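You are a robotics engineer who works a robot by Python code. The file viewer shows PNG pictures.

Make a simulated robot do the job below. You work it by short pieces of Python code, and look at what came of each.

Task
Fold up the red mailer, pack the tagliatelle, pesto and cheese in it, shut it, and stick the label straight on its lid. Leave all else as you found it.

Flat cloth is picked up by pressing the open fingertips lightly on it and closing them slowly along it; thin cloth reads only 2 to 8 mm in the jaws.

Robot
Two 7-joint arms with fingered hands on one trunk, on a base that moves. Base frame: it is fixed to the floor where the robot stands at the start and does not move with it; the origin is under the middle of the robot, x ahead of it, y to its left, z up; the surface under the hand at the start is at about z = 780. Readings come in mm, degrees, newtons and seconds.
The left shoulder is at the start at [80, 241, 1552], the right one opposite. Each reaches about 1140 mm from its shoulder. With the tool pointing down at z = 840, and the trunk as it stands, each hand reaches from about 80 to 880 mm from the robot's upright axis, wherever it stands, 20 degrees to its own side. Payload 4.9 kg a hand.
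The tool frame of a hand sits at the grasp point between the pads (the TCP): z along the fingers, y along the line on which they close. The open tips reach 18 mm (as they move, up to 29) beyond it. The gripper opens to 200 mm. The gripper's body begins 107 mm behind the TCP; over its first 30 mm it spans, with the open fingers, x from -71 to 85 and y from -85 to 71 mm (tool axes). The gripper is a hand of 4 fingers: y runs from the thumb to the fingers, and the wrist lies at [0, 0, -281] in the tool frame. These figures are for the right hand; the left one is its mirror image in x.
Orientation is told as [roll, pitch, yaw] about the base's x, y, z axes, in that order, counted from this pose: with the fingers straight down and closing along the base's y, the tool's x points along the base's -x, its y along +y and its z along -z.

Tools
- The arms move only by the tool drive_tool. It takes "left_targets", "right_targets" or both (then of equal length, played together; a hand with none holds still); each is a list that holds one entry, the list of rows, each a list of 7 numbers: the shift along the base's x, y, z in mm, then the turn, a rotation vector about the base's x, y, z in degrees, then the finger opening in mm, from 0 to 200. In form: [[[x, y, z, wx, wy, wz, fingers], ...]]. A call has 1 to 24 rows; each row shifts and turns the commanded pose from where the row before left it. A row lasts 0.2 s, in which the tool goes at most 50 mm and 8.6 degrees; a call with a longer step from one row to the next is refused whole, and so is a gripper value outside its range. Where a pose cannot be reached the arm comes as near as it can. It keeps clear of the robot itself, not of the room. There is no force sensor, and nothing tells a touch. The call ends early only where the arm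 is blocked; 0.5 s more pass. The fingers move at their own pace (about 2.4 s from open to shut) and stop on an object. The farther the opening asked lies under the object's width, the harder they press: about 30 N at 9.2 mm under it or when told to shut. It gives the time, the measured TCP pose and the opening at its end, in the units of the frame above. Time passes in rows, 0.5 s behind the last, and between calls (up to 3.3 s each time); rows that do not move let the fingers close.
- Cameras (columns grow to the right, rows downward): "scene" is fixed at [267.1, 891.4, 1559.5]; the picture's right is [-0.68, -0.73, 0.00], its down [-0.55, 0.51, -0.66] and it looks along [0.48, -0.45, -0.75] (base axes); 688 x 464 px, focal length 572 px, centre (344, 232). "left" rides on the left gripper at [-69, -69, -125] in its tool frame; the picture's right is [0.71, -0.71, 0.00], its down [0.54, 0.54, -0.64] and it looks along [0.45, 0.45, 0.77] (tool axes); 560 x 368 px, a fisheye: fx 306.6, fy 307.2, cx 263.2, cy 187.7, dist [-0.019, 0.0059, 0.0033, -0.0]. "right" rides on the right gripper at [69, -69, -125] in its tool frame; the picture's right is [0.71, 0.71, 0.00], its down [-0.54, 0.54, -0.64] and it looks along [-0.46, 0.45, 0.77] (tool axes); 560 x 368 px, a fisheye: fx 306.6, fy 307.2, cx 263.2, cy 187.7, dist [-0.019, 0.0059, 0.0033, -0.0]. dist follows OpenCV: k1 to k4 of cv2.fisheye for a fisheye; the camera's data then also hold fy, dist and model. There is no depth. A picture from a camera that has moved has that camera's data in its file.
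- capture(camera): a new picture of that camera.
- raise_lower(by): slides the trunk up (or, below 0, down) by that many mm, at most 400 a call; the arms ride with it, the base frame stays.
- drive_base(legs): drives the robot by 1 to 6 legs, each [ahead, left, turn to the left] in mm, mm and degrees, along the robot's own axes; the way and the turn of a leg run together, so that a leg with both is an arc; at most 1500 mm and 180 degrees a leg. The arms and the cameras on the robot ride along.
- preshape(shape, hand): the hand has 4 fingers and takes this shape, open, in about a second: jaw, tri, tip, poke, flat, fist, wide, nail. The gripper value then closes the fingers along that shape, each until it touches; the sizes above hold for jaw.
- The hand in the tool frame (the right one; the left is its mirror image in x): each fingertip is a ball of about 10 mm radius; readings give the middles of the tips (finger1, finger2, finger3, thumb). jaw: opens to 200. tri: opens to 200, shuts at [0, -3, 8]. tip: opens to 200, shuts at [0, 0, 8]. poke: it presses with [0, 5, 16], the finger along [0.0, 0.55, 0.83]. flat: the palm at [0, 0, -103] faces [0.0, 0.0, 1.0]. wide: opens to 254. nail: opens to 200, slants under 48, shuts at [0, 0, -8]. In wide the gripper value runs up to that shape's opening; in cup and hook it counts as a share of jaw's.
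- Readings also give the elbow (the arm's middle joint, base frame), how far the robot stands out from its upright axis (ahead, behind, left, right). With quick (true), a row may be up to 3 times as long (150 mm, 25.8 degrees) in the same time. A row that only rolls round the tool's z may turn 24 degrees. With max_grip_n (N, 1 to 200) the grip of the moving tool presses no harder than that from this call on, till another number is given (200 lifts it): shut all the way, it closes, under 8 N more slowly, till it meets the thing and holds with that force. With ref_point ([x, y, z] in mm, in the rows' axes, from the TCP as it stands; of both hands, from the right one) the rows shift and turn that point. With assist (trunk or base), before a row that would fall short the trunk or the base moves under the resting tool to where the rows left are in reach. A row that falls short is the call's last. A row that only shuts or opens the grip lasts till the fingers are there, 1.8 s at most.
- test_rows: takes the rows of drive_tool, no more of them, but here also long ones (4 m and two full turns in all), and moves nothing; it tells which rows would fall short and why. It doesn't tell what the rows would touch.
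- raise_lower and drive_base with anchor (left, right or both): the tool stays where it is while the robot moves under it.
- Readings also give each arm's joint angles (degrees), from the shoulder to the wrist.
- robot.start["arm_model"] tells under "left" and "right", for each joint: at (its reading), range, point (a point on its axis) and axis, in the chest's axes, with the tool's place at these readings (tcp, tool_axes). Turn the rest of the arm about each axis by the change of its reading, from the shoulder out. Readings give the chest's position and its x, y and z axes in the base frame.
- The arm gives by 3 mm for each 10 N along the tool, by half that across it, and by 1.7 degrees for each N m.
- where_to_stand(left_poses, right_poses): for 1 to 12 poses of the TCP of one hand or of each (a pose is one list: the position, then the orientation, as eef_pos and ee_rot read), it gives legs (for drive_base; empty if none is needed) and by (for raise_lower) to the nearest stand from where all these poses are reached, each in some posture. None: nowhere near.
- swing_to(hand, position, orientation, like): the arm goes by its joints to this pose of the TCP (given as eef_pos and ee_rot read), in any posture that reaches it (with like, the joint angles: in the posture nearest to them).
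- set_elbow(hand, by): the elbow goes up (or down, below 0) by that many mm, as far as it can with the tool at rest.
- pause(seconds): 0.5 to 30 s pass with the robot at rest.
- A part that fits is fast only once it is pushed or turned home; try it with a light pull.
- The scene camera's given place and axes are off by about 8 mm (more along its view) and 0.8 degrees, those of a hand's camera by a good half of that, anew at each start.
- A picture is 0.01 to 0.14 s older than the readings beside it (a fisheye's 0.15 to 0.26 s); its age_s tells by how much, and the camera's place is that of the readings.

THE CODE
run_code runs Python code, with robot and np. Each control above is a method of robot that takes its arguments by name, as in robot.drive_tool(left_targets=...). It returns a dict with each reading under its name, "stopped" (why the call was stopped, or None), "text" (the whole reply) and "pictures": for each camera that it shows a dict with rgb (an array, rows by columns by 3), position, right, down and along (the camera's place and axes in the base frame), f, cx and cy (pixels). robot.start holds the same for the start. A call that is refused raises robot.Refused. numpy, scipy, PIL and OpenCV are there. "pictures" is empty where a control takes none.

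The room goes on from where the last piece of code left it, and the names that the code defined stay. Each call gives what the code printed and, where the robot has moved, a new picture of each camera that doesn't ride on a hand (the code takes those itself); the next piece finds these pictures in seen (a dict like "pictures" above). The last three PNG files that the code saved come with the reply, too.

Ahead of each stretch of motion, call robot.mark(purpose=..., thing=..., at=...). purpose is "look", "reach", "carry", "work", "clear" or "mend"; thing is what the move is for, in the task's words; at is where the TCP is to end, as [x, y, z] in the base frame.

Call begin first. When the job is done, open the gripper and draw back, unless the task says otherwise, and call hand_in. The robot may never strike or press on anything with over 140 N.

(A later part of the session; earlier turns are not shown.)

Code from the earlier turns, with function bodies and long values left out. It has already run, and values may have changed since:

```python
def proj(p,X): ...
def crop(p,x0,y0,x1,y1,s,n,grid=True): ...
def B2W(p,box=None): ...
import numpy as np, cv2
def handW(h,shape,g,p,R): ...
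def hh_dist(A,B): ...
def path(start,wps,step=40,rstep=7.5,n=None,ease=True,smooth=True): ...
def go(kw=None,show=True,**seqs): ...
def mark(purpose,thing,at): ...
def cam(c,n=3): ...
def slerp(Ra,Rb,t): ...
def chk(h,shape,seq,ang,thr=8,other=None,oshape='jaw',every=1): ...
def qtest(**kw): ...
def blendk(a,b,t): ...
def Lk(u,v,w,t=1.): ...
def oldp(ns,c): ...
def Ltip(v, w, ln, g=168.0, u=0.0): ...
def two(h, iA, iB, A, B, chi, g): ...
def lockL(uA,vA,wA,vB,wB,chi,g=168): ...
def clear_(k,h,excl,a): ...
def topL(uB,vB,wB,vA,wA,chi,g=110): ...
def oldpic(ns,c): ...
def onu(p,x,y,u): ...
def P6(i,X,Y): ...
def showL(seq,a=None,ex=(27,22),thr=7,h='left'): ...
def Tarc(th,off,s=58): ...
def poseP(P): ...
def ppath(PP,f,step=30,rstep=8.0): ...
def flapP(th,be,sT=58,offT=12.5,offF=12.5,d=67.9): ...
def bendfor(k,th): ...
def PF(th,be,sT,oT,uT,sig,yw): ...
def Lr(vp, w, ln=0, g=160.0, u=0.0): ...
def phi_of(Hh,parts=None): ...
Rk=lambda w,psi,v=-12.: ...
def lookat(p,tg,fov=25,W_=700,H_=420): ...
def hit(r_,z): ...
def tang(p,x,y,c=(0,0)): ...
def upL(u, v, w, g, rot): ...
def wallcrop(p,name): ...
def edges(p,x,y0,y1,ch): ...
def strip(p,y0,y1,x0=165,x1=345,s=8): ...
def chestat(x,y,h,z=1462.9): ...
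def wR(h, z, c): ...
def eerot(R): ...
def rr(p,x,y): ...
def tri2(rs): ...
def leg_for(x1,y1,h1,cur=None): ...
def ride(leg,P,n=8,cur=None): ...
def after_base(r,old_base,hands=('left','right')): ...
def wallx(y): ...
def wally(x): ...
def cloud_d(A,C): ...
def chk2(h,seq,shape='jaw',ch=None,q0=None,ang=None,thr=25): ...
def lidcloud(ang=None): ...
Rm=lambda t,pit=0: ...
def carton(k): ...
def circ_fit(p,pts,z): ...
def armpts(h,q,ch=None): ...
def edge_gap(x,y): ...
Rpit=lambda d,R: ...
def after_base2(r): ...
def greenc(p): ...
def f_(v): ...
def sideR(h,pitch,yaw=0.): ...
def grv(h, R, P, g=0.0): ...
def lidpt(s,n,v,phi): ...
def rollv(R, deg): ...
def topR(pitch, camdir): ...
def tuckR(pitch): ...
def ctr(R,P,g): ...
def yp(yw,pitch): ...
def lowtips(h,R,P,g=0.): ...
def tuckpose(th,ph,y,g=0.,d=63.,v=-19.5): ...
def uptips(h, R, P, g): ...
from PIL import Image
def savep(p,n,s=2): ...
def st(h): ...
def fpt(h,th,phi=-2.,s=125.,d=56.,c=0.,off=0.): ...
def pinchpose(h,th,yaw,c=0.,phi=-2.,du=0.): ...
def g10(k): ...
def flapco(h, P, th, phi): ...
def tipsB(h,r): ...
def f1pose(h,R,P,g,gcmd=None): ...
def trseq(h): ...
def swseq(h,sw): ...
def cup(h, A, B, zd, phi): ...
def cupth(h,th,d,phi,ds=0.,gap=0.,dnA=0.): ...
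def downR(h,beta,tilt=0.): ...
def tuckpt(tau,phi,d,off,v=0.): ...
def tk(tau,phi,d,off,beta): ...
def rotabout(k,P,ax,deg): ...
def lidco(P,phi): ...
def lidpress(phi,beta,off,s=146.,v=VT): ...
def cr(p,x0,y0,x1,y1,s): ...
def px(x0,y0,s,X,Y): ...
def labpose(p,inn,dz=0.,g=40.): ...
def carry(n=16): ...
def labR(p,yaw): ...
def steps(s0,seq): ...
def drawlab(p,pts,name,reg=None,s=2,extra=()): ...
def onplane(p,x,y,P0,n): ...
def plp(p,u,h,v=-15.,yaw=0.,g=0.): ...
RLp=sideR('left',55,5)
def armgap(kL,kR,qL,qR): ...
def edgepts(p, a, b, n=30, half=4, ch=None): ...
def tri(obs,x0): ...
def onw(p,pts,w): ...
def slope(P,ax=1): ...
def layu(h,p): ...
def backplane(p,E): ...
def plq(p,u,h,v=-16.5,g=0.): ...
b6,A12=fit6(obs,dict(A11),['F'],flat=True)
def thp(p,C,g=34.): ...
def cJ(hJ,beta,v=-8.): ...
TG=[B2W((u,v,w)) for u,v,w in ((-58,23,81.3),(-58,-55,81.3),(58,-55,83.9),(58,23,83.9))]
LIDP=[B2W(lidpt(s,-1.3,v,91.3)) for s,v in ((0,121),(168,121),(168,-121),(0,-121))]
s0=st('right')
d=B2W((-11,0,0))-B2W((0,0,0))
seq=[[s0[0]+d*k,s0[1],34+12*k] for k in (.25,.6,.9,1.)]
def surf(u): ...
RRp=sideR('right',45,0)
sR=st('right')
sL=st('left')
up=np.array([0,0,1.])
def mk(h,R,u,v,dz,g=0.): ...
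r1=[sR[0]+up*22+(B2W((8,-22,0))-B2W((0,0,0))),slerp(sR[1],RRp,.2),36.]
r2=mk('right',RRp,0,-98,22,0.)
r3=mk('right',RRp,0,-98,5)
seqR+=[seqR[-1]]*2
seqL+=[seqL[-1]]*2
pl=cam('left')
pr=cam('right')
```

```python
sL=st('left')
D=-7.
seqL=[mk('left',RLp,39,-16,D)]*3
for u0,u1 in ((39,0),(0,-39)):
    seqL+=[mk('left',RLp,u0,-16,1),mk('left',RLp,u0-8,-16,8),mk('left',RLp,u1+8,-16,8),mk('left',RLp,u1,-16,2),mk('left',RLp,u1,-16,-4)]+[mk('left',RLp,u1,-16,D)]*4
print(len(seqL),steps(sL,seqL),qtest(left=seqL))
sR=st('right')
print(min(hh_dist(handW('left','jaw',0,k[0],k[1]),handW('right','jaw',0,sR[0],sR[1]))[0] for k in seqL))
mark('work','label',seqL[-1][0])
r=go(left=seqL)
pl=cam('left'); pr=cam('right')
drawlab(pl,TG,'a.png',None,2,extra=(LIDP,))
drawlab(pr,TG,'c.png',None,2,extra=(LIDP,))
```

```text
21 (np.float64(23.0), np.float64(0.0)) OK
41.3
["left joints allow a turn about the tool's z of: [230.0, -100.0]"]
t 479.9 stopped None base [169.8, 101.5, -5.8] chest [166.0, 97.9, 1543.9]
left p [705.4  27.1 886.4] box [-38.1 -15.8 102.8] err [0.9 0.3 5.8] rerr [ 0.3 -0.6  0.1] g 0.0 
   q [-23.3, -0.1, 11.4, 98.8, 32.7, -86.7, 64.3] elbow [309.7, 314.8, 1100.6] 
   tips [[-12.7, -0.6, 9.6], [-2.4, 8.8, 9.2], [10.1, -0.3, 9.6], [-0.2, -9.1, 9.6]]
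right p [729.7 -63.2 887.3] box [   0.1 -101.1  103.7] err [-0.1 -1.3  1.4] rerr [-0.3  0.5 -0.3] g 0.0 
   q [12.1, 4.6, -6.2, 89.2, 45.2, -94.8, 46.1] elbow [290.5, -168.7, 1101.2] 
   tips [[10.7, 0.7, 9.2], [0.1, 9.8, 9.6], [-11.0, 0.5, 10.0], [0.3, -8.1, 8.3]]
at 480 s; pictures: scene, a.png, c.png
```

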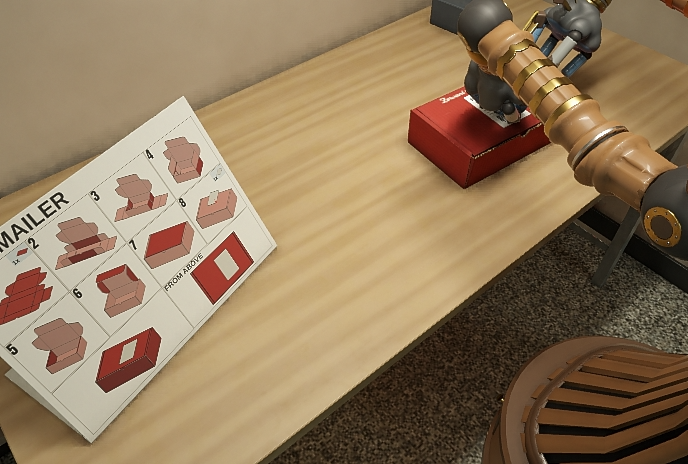

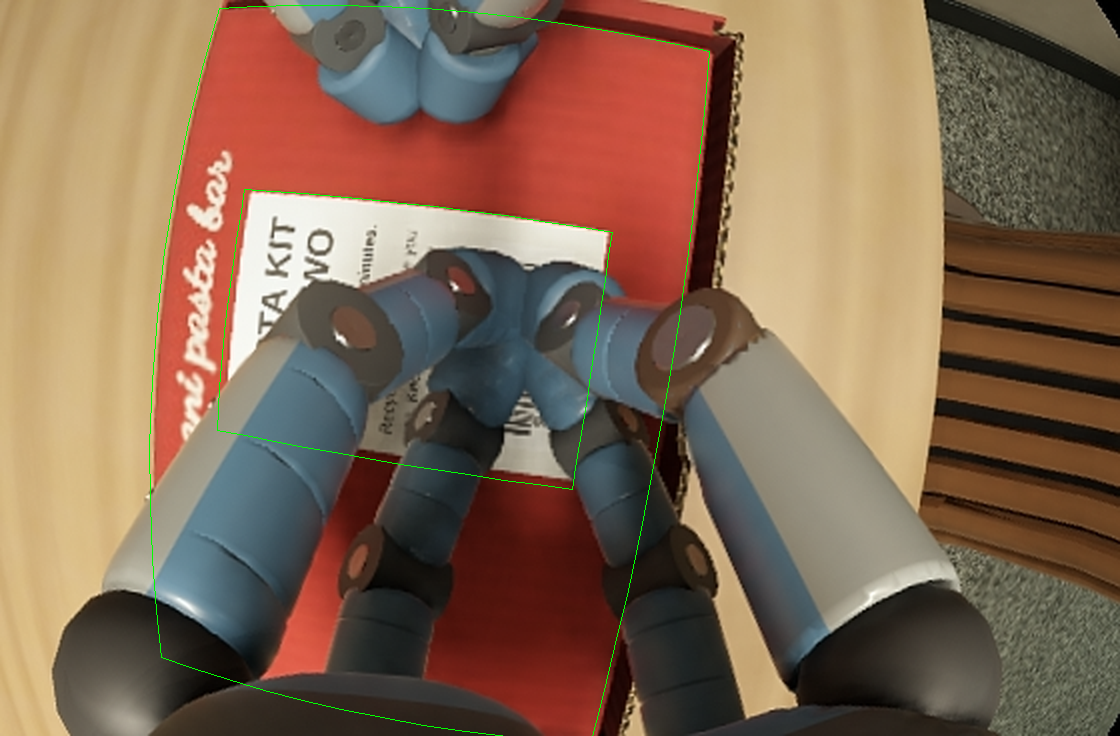

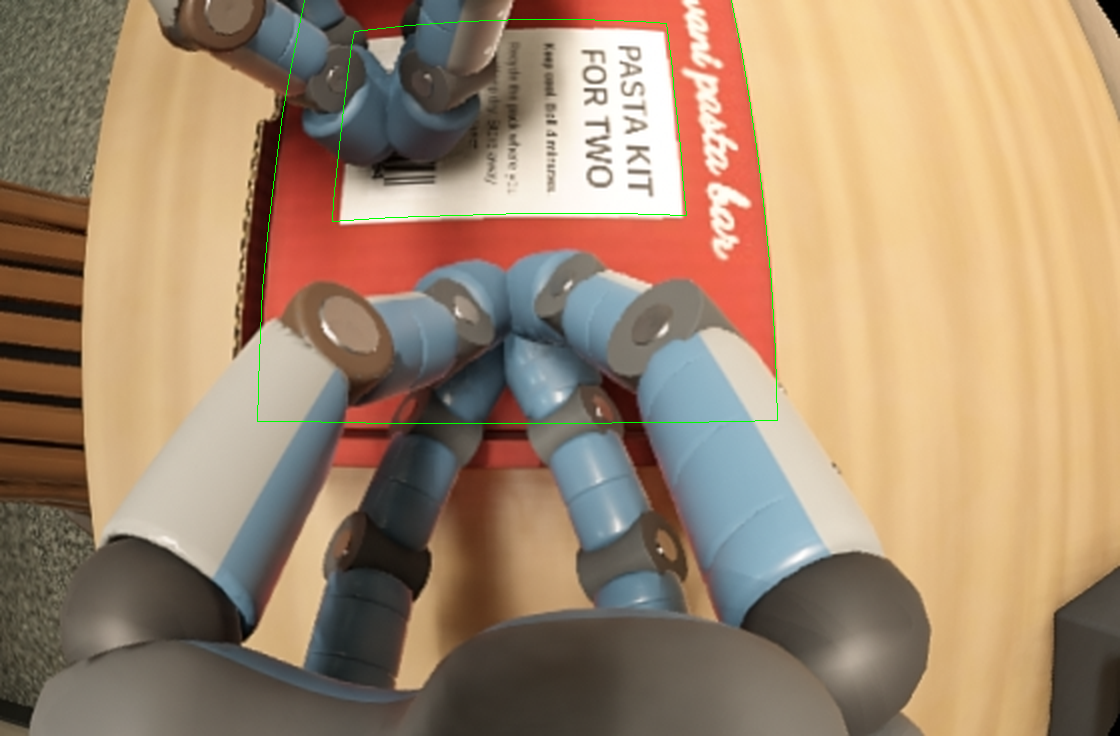

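```python
pr0=pr; pl0=pl
sL=st('left')
seqL=[mk('left',RLp,-39,-16,-4.7),mk('left',RLp,-36,-16,-4.7),mk('left',RLp,-32,-16,-4.7)]
mark('work','label',seqL[-1][0])
r=go(left=seqL)
pl=cam('left'); pr=cam('right')
drawlab(pl,TG,'a.png',None,2,extra=(LIDP,))
drawlab(pr,TG,'c.png',None,2,extra=(LIDP,))
def lab_edges(p):
    far=onw(p,edgepts(p,(333,20),(341,103),ch=p['rgb'][...,2].astype(float)),83.9)
    rt=onw(p,edgepts(p,(240,108.5),(335,108.5),ch=p['rgb'][...,2].astype(float)),83)
    lf=onw(p,edgepts(p,(265,14.5),(328,15.5),ch=p['rgb'][...,2].astype(float)),83)
    return far[:,0].mean().round(2),slope(far,1),rt[:,1].mean().round(2),slope(rt,0),lf[:,1].mean().round(2)
print(lab_edges(pr0)); print(lab_edges(pr))
```

```text
["left joints allow a turn about the tool's z of: [230.0, -100.0]"]
t 480.9 stopped None base [169.8, 101.5, -5.8] chest [166.5, 97.8, 1543.9]
left p [709.8  25.8 886.8] box [-33.6 -16.4 103.2] err [-1.6  0.1  3.7] rerr [ 0.5 -0.4  0.2] g 0.0 
   q [-23.2, 0.8, 11.4, 98.0, 32.5, -87.0, 64.2] elbow [313.6, 313.0, 1098.6] 
   tips [[-12.7, -0.6, 9.6], [-0.6, 9.0, 8.8], [10.1, -0.3, 9.6], [-0.2, -9.1, 9.6]]
right p [729.8 -63.3 887.3] box [   0.3 -101.2  103.7] err [ 0.  -1.4  1.4] rerr [-0.4  0.6 -0.4] g 0.0 
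   q [12.1, 4.6, -6.2, 89.3, 45.2, -94.8, 46.1] elbow [290.5, -168.7, 1101.2] 
   tips [[10.7, 0.7, 9.2], [0.1, 9.8, 9.6], [-11.0, 0.5, 10.0], [0.3, -8.1, 8.3]]
(np.float64(57.02), (np.float64(-0.26), np.float64(56.9), np.float64(0.18)), np.float64(-56.22), (np.float64(0.41), np.float64(-56.4), np.float64(0.15)), np.float64(19.01))
(np.float64(57.08), (np.float64(-0.28), np.float64(57.0), np.float64(0.18)), np.float64(-56.24), (np.float64(0.38), np.float64(-56.4), np.float64(0.15)), np.float64(18.98))
at 481 s; pictures: scene, a.png, c.png
```

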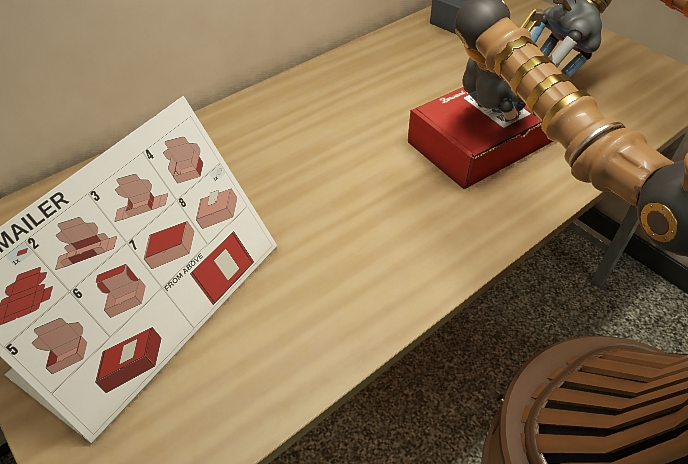

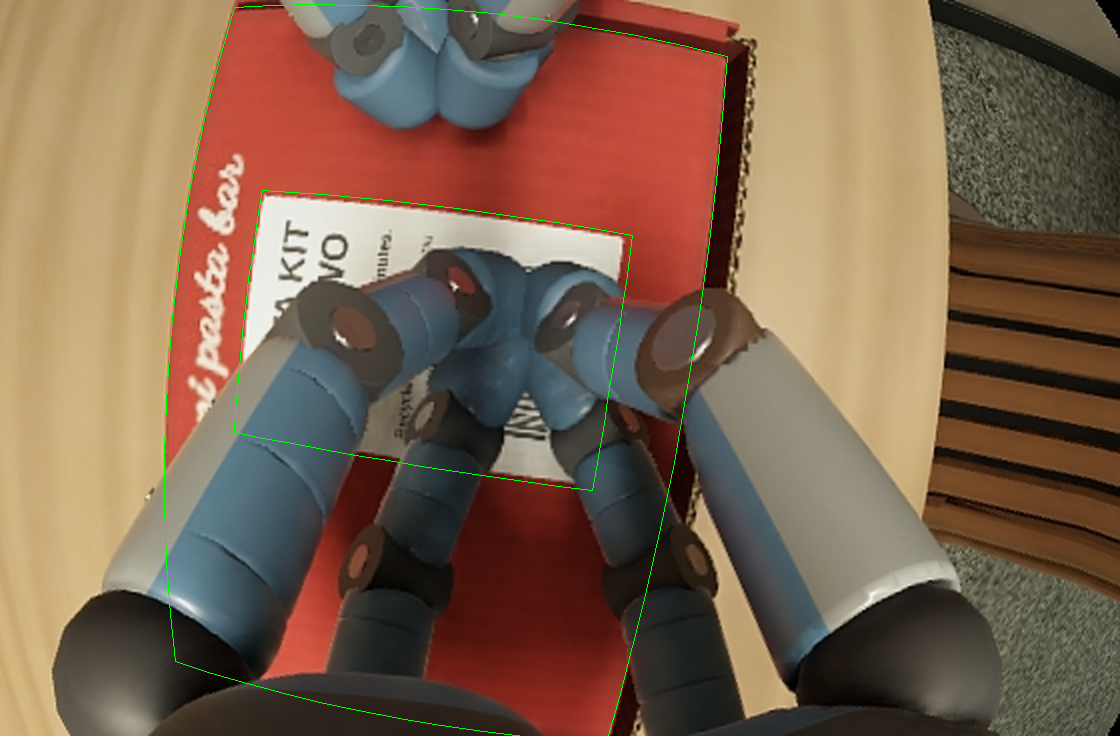

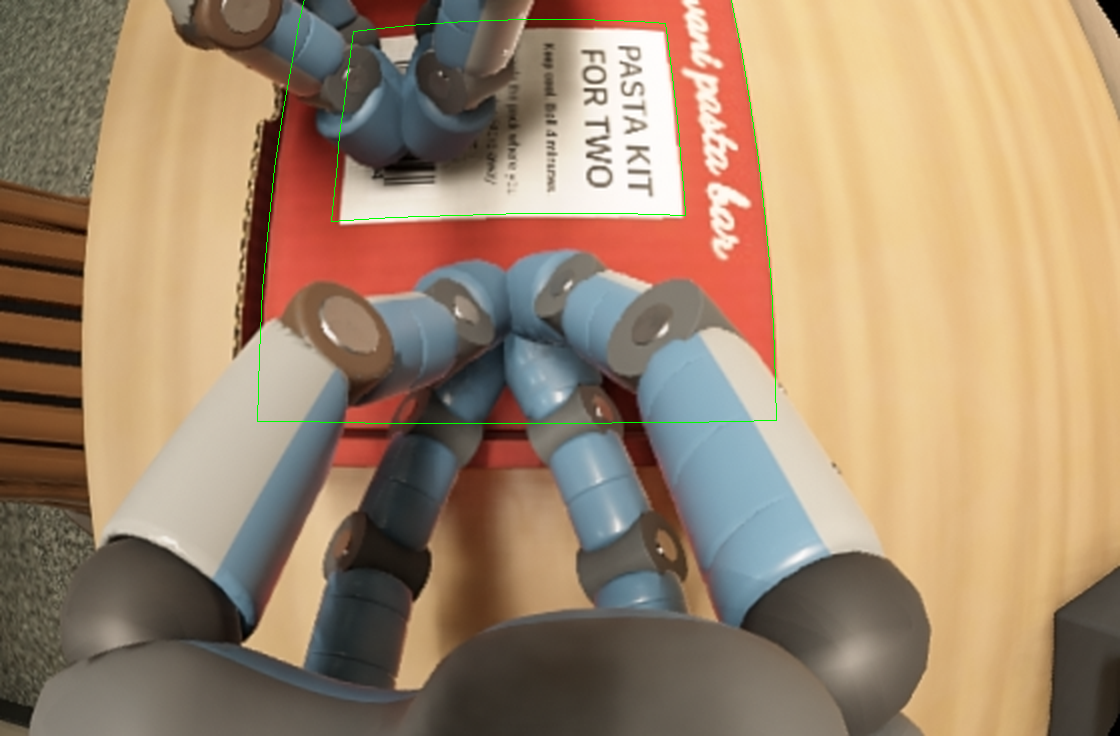

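```python
sL=st('left')
seqL=[mk('left',RLp,u,-16,-4.4) for u in (-26,-17,-7,3,13,23,33,41,46)]
seqL+=[mk('left',RLp,47,-16,1),mk('left',RLp,48,-12,14),mk('left',RLp,48,2,34),mk('left',RLp,46,22,52)]
print(steps(sL,seqL),qtest(left=seqL))
mark('work','label',seqL[8][0])
r=go(left=seqL)
pl=cam('left'); pr=cam('right')
drawlab(pl,TG,'a.png',None,2,extra=(LIDP,))
drawlab(pr,TG,'c.png',None,2,extra=(LIDP,))
print(lab_edges(pr))
```

```text
(np.float64(27.0), np.float64(0.0)) OK
["left joints allow a turn about the tool's z of: [230.0, -110.0]"]
t 484.0 stopped None base [169.9, 101.5, -5.9] chest [167.6, 96.9, 1543.0]
left p [795.3  50.1 942.3] box [ 47.   21.1 158.7] err [ 0.8 -0.8  0.8] rerr [ 0.5 -0.5  0.3] g 0.0 
   q [-18.2, 11.1, 13.5, 93.5, 31.3, -95.5, 61.1] elbow [387.3, 285.1, 1111.2] 
   tips [[-12.7, -0.6, 9.6], [-0.6, 9.0, 8.8], [10.3, 0.8, 9.6], [-0.2, -9.1, 9.6]]
right p [729.9 -63.4 887.3] box [   0.4 -101.3  103.7] err [ 0.1 -1.5  1.4] rerr [-0.4  0.6 -0.4] g 0.0 
   q [12.1, 4.5, -6.2, 89.5, 45.2, -94.9, 46.1] elbow [288.8, -169.9, 1101.9] 
   tips [[10.7, 0.7, 9.2], [0.1, 9.8, 9.6], [-11.0, 0.5, 10.0], [0.3, -8.1, 8.3]]
(np.float64(57.14), (np.float64(-0.39), np.float64(57.0), np.float64(0.13)), np.float64(-56.39), (np.float64(0.49), np.float64(-56.6), np.float64(0.17)), np.float64(18.76))
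at 484 s; pictures: scene, a.png, c.png
```

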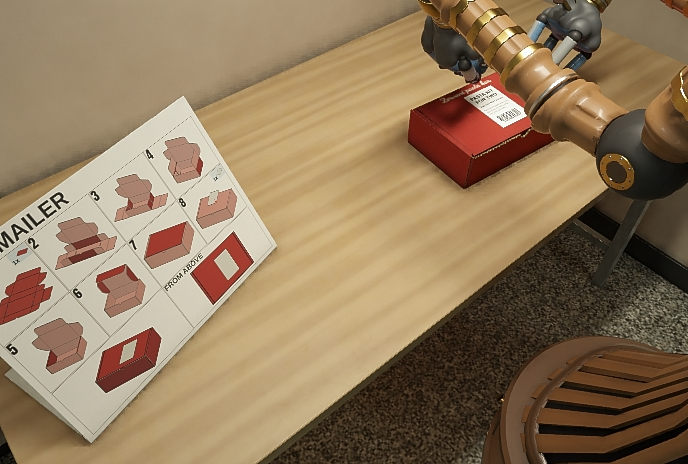

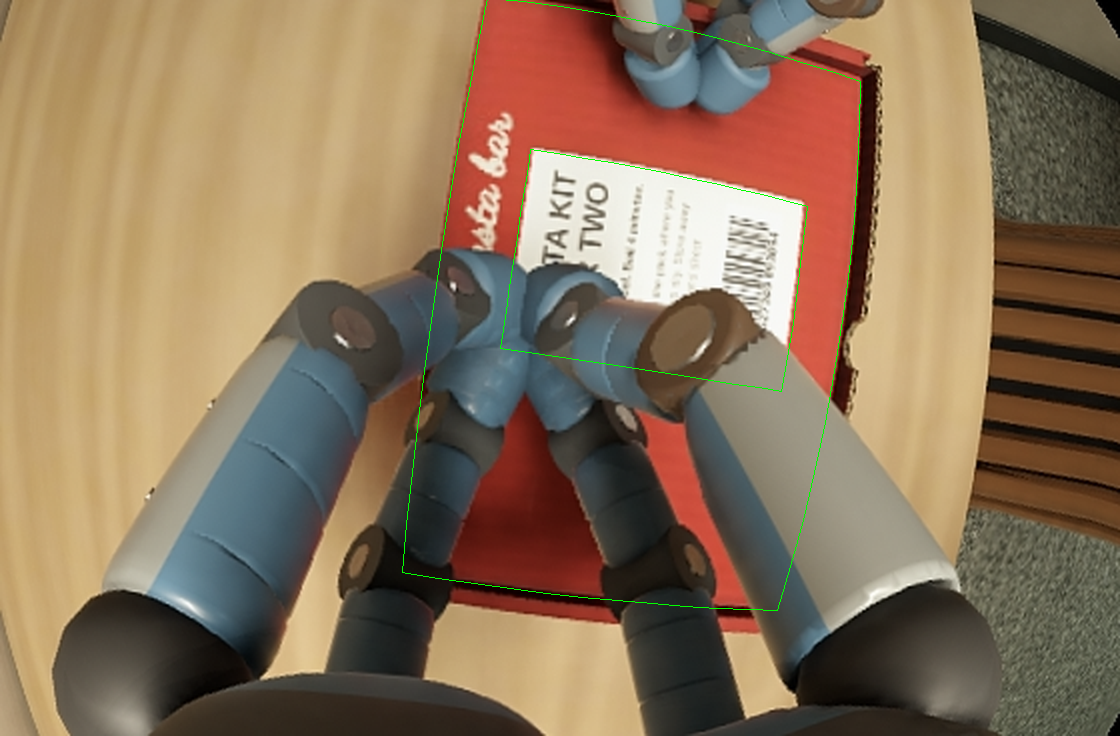

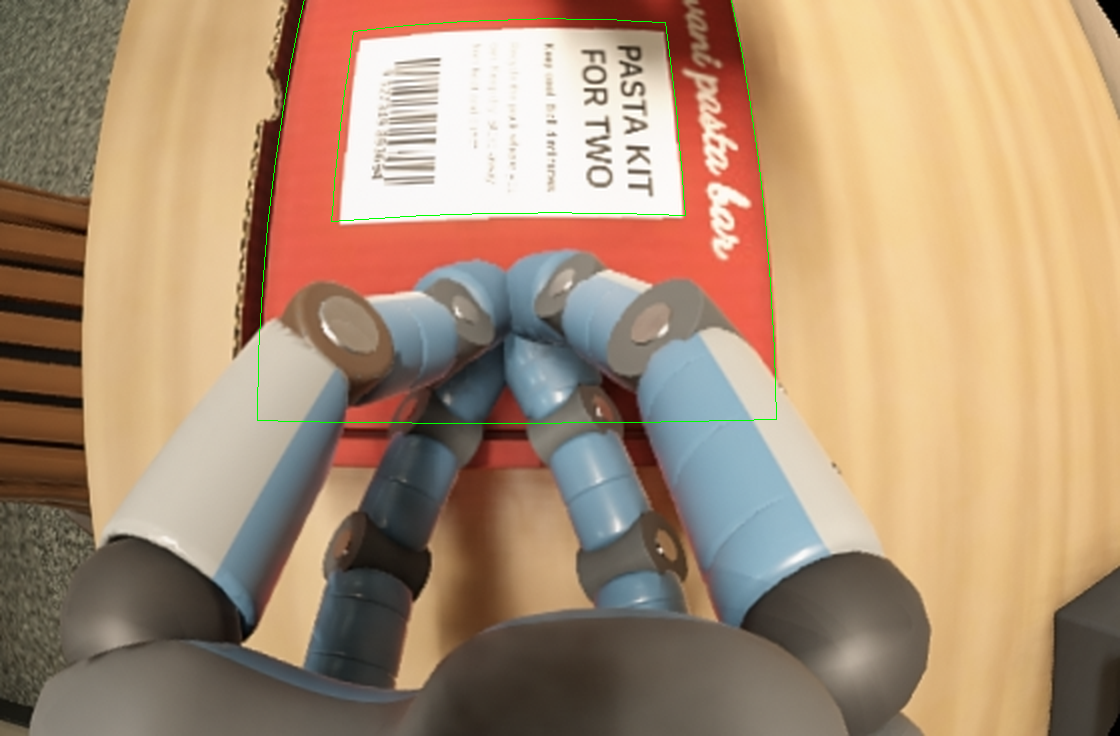

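```python
sL=st('left'); sR=st('right')
L1=[B2W((45,70,215)),RLp,40.]; L2=[B2W((40,140,290)),sideR('left',58,5),100.]
seqL=path(sL,[L1,L2],n=9)
R0=mk('right',RRp,0,-98,6); R1=[B2W((0,-112,150)),RRp,15.]; R2=[B2W((0,-175,280)),sideR('right',55,0),100.]
seqR=[R0]+path(R0,[R1,R2],n=8)
print(steps(sL,seqL),steps(sR,seqR),qtest(left=seqL,right=seqR))
chk('right','jaw',seqR,A12,15,other=seqL)
chk('left','jaw',seqL,A12,15,other=seqR,every=3)
```

```text
(np.float64(22.5), np.float64(1.0)) (np.float64(27.1), np.float64(1.9)) OK
0 [   0. -100.  111.] 0 {'lid': (6.9, 17), 'dR': (12.0, 11), 'oR': (11.5, 21), 'sR': (8.2, 11), 'iR': (9.3, 11)} tab 92 17 (94.8, 1, 37)
1 [   0. -104.  124.] 5 {} tab 104 17 (107.8, 1, 37)
2 [   0. -112.  149.] 15 {} tab 127 17 (120.4, 1, 37)
3 [   0. -121.  174.] 30 {} tab 149 17 (133.9, 1, 37)
4 [   0. -132.  199.] 46 {} tab 170 17 (149.6, 2, 37)
5 [   0. -143.  223.] 62 {} tab 191 17 (166.9, 7, 37)
6 [   0. -156.  247.] 78 {} tab 212 17 (185.5, 7, 37)
7 [  -0. -169.  271.] 94 {} tab 233 17 (206.8, 7, 37)
8 [  -0. -175.  280.] 100 {} tab 241 17 (215.7, 7, 37)
0 [ 46.  29. 167.] 6 {} tab 147 17 (94.8, 37, 1)
3 [ 45.  73. 218.] 42 {} tab 191 27 (133.9, 37, 1)
6 [ 42. 118. 267.] 82 {} tab 233 27 (185.5, 37, 7)
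8 [ 40. 140. 290.] 100 {} tab 253 17 (215.7, 37, 7)
at 484 s; pictures: scene
```

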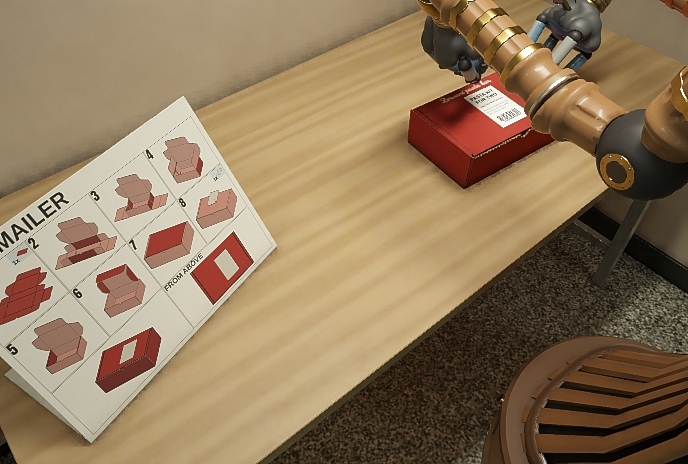

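```python
mark('clear','red mailer',seqR[-1][0])
r=go(left=seqL,right=seqR)
pl=cam('left'); pr=cam('right'); ps=cam('scene')
savep(pl,'a.png',2); savep(pr,'c.png',2)
_=crop(ps,390,50,600,210,6,'b.png',grid=False)
```

```text
["left joints allow a turn about the tool's z of: [250.0, -100.0]", "right joints allow a turn about the tool's z of: [100.0, -250.0]"]
t 486.6 stopped None base [169.9, 101.5, -5.8] chest [168.8, 96.9, 1542.6]
left p [ 806.9  165.8 1075.3] box [ 40.2 137.2 291.7] err [-0.3 -2.8  1.7] rerr [ 0.1 -0.5  0.5] g 97.9 
   q [17.2, 17.7, -15.1, 105.4, 40.9, -115.2, 65.0] elbow [442.7, 352.6, 1131.3] 
   tips [[-59.2, 0.2, 7.4], [0.4, 58.0, 8.8], [58.8, -0.1, 7.5], [0.2, -59.0, 7.6]]
right p [ 716.6 -136.2 1063.1] box [  -1.2 -175.3  279.5] err [-1.3 -0.1 -0.5] rerr [-0.2  0.4 -0.6] g 96.3 
   q [43.4, 12.4, -37.0, 112.1, 47.8, -115.1, 65.4] elbow [318.3, -233.8, 1111.3] 
   tips [[57.1, -0.7, 8.2], [-0.2, 57.9, 8.7], [-58.0, -0.8, 8.9], [0.0, -58.1, 8.1]]
at 487 s; pictures: scene, a.png, c.png, b.png
```

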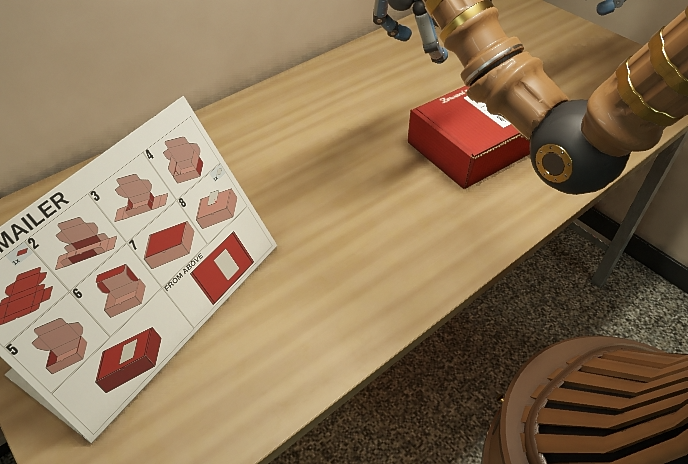

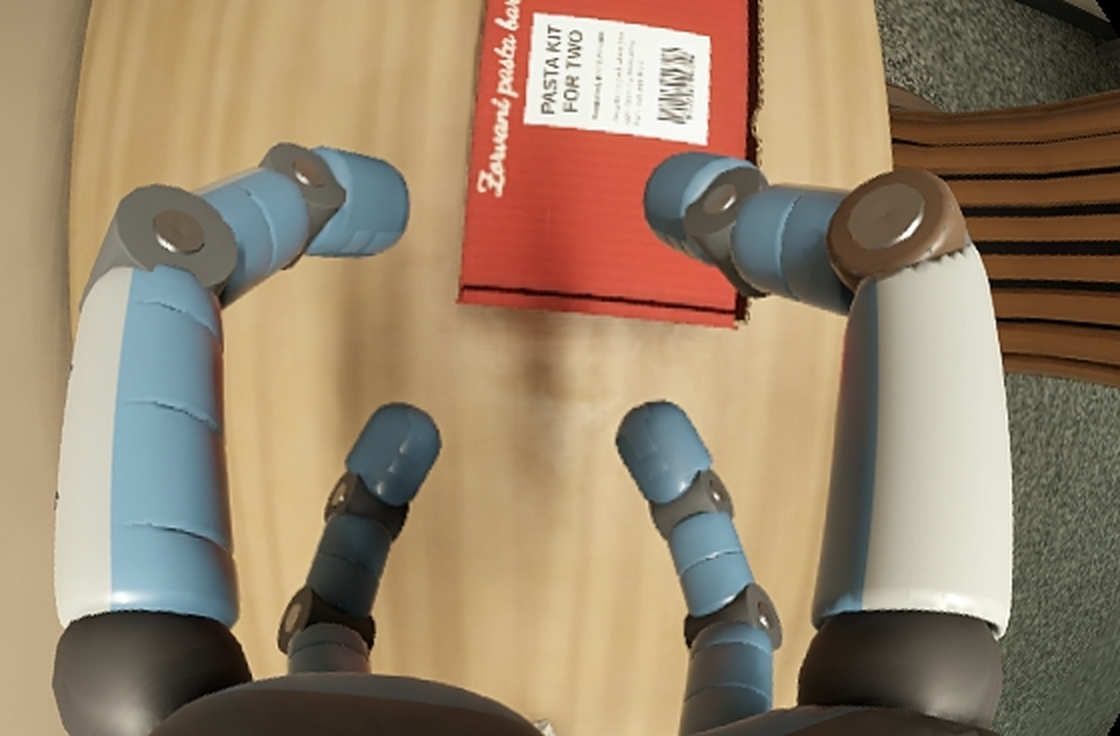

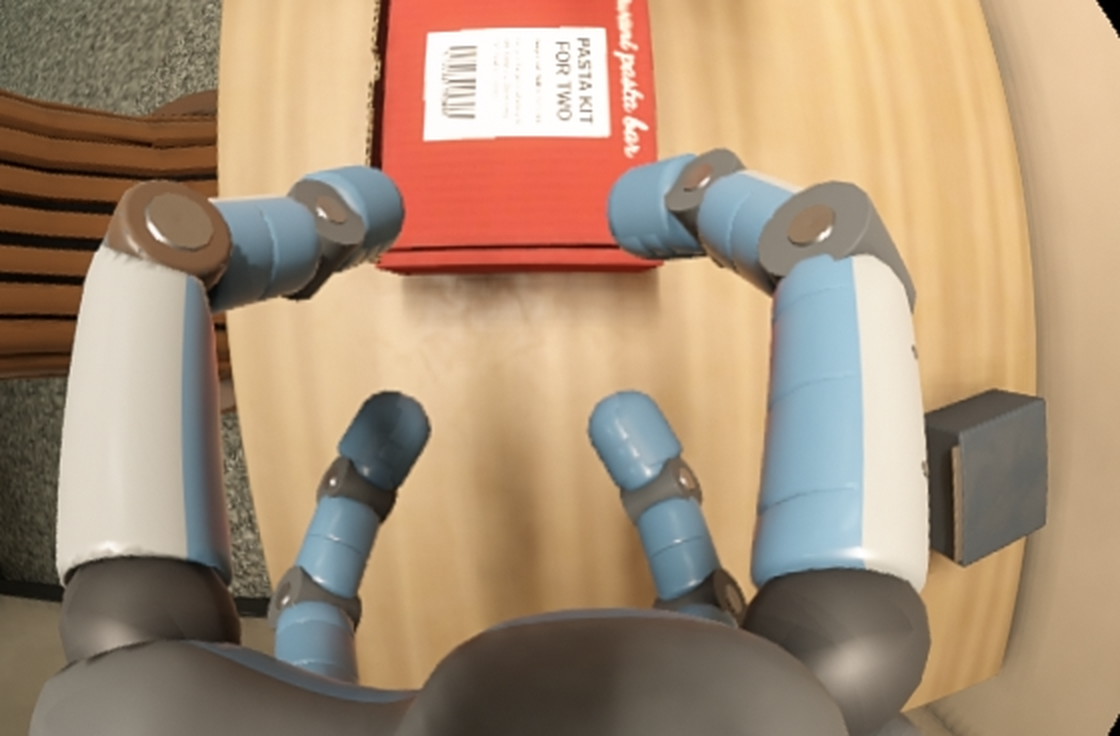

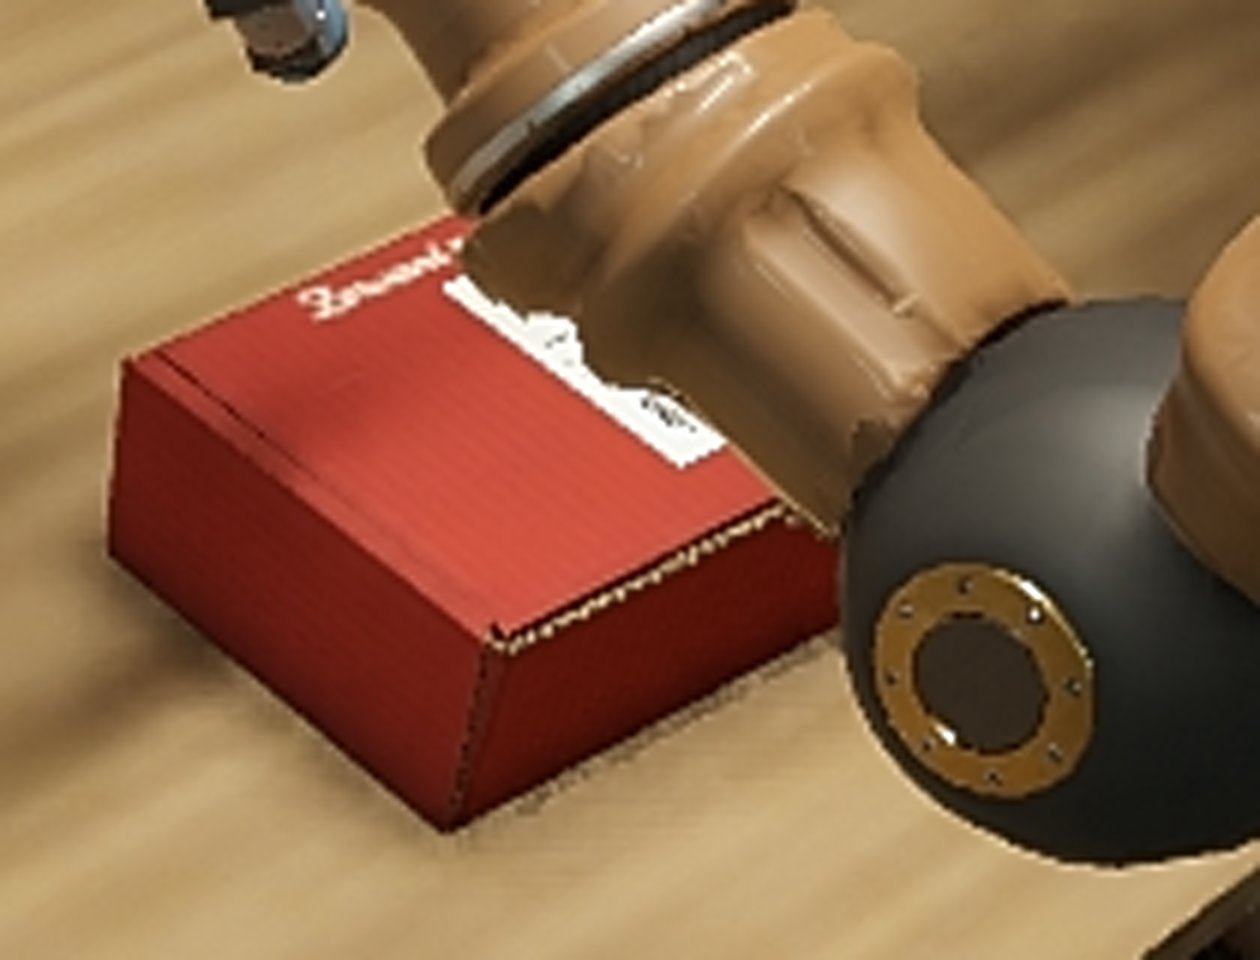

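```python
ps0=ps
r=robot.pause(seconds=4)
pl=cam('left'); pr=cam('right'); ps=cam('scene')
def edge_on(p,A,B,w,ch):
    a,b=proj(p,np.array([B2W(A),B2W(B)])); return onw(p,edgepts(p,a,b,half=3,ch=ch),w)
for nm,p in (('L',pl),('R',pr)):
    bl=p['rgb'][...,2].astype(float); gr=p['rgb'][...,1].astype(float)
    e1=edge_on(p,(-50,-55,82.6),(50,-55,82.6),82.6,bl); e2=edge_on(p,(-50,21,82.6),(50,21,82.6),82.6,bl)
    e3=edge_on(p,(-57,-48,81.3),(-57,16,81.3),81.3,bl)
    v0,v1=((-30,110) if nm=='L' else (-70,30))
    e4=edge_on(p,(86,v0,84.5),(86,v1,84.5),84.5,gr)
    print(nm,'long edges',slope(e1,0),slope(e2,0),'front edge',slope(e3,1),'lid back edge',slope(e4,1))
s0=robot.start['pictures']['scene']['rgb'].astype(float); s1=ps['rgb'].astype(float)
print('box region change in 4 s',np.abs(ps0['rgb'].astype(float)-s1)[95:190,405:475].mean().round(2),'card region vs start',np.abs(s0-s1)[150:400,20:230].mean().round(2))
Image.fromarray(np.clip(np.hstack([s0,s1]),0,255).astype(np.uint8)).save('a.png')
```

```text
L long edges (np.float64(-0.24), np.float64(-55.3), np.float64(0.27)) (np.float64(0.55), np.float64(21.0), np.float64(0.65)) front edge (np.float64(0.38), np.float64(-56.9), np.float64(0.73)) lid back edge (np.float64(-0.84), np.float64(87.9), np.float64(1.08))
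R long edges (np.float64(0.5), np.float64(-56.0), np.float64(0.3)) (np.float64(0.86), np.float64(20.2), np.float64(0.28)) front edge (np.float64(-0.23), np.float64(-56.0), np.float64(0.31)) lid back edge (np.float64(0.59), np.float64(87.5), np.float64(1.08))
box region change in 4 s 0.66 card region vs start 0.78
at 491 s; pictures: scene, a.png
```

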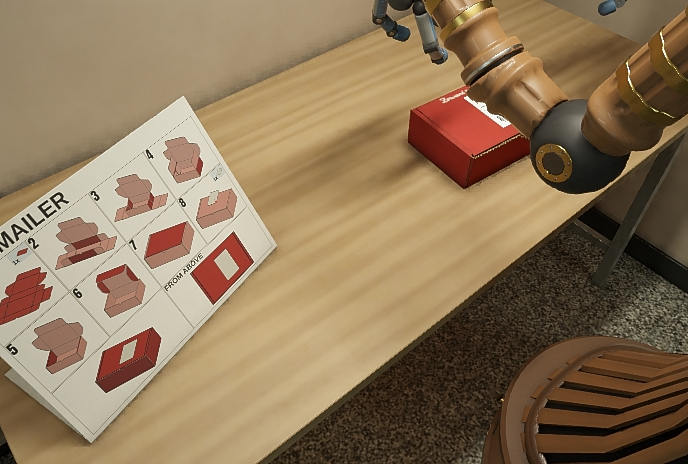

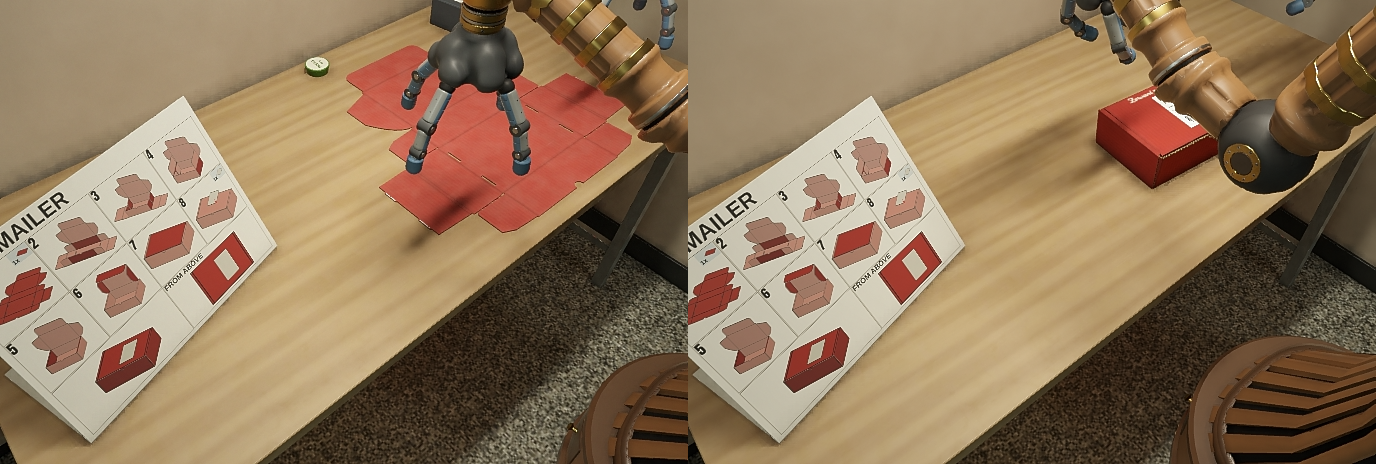

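Request:
hand_in()

```text
Handed in.
```

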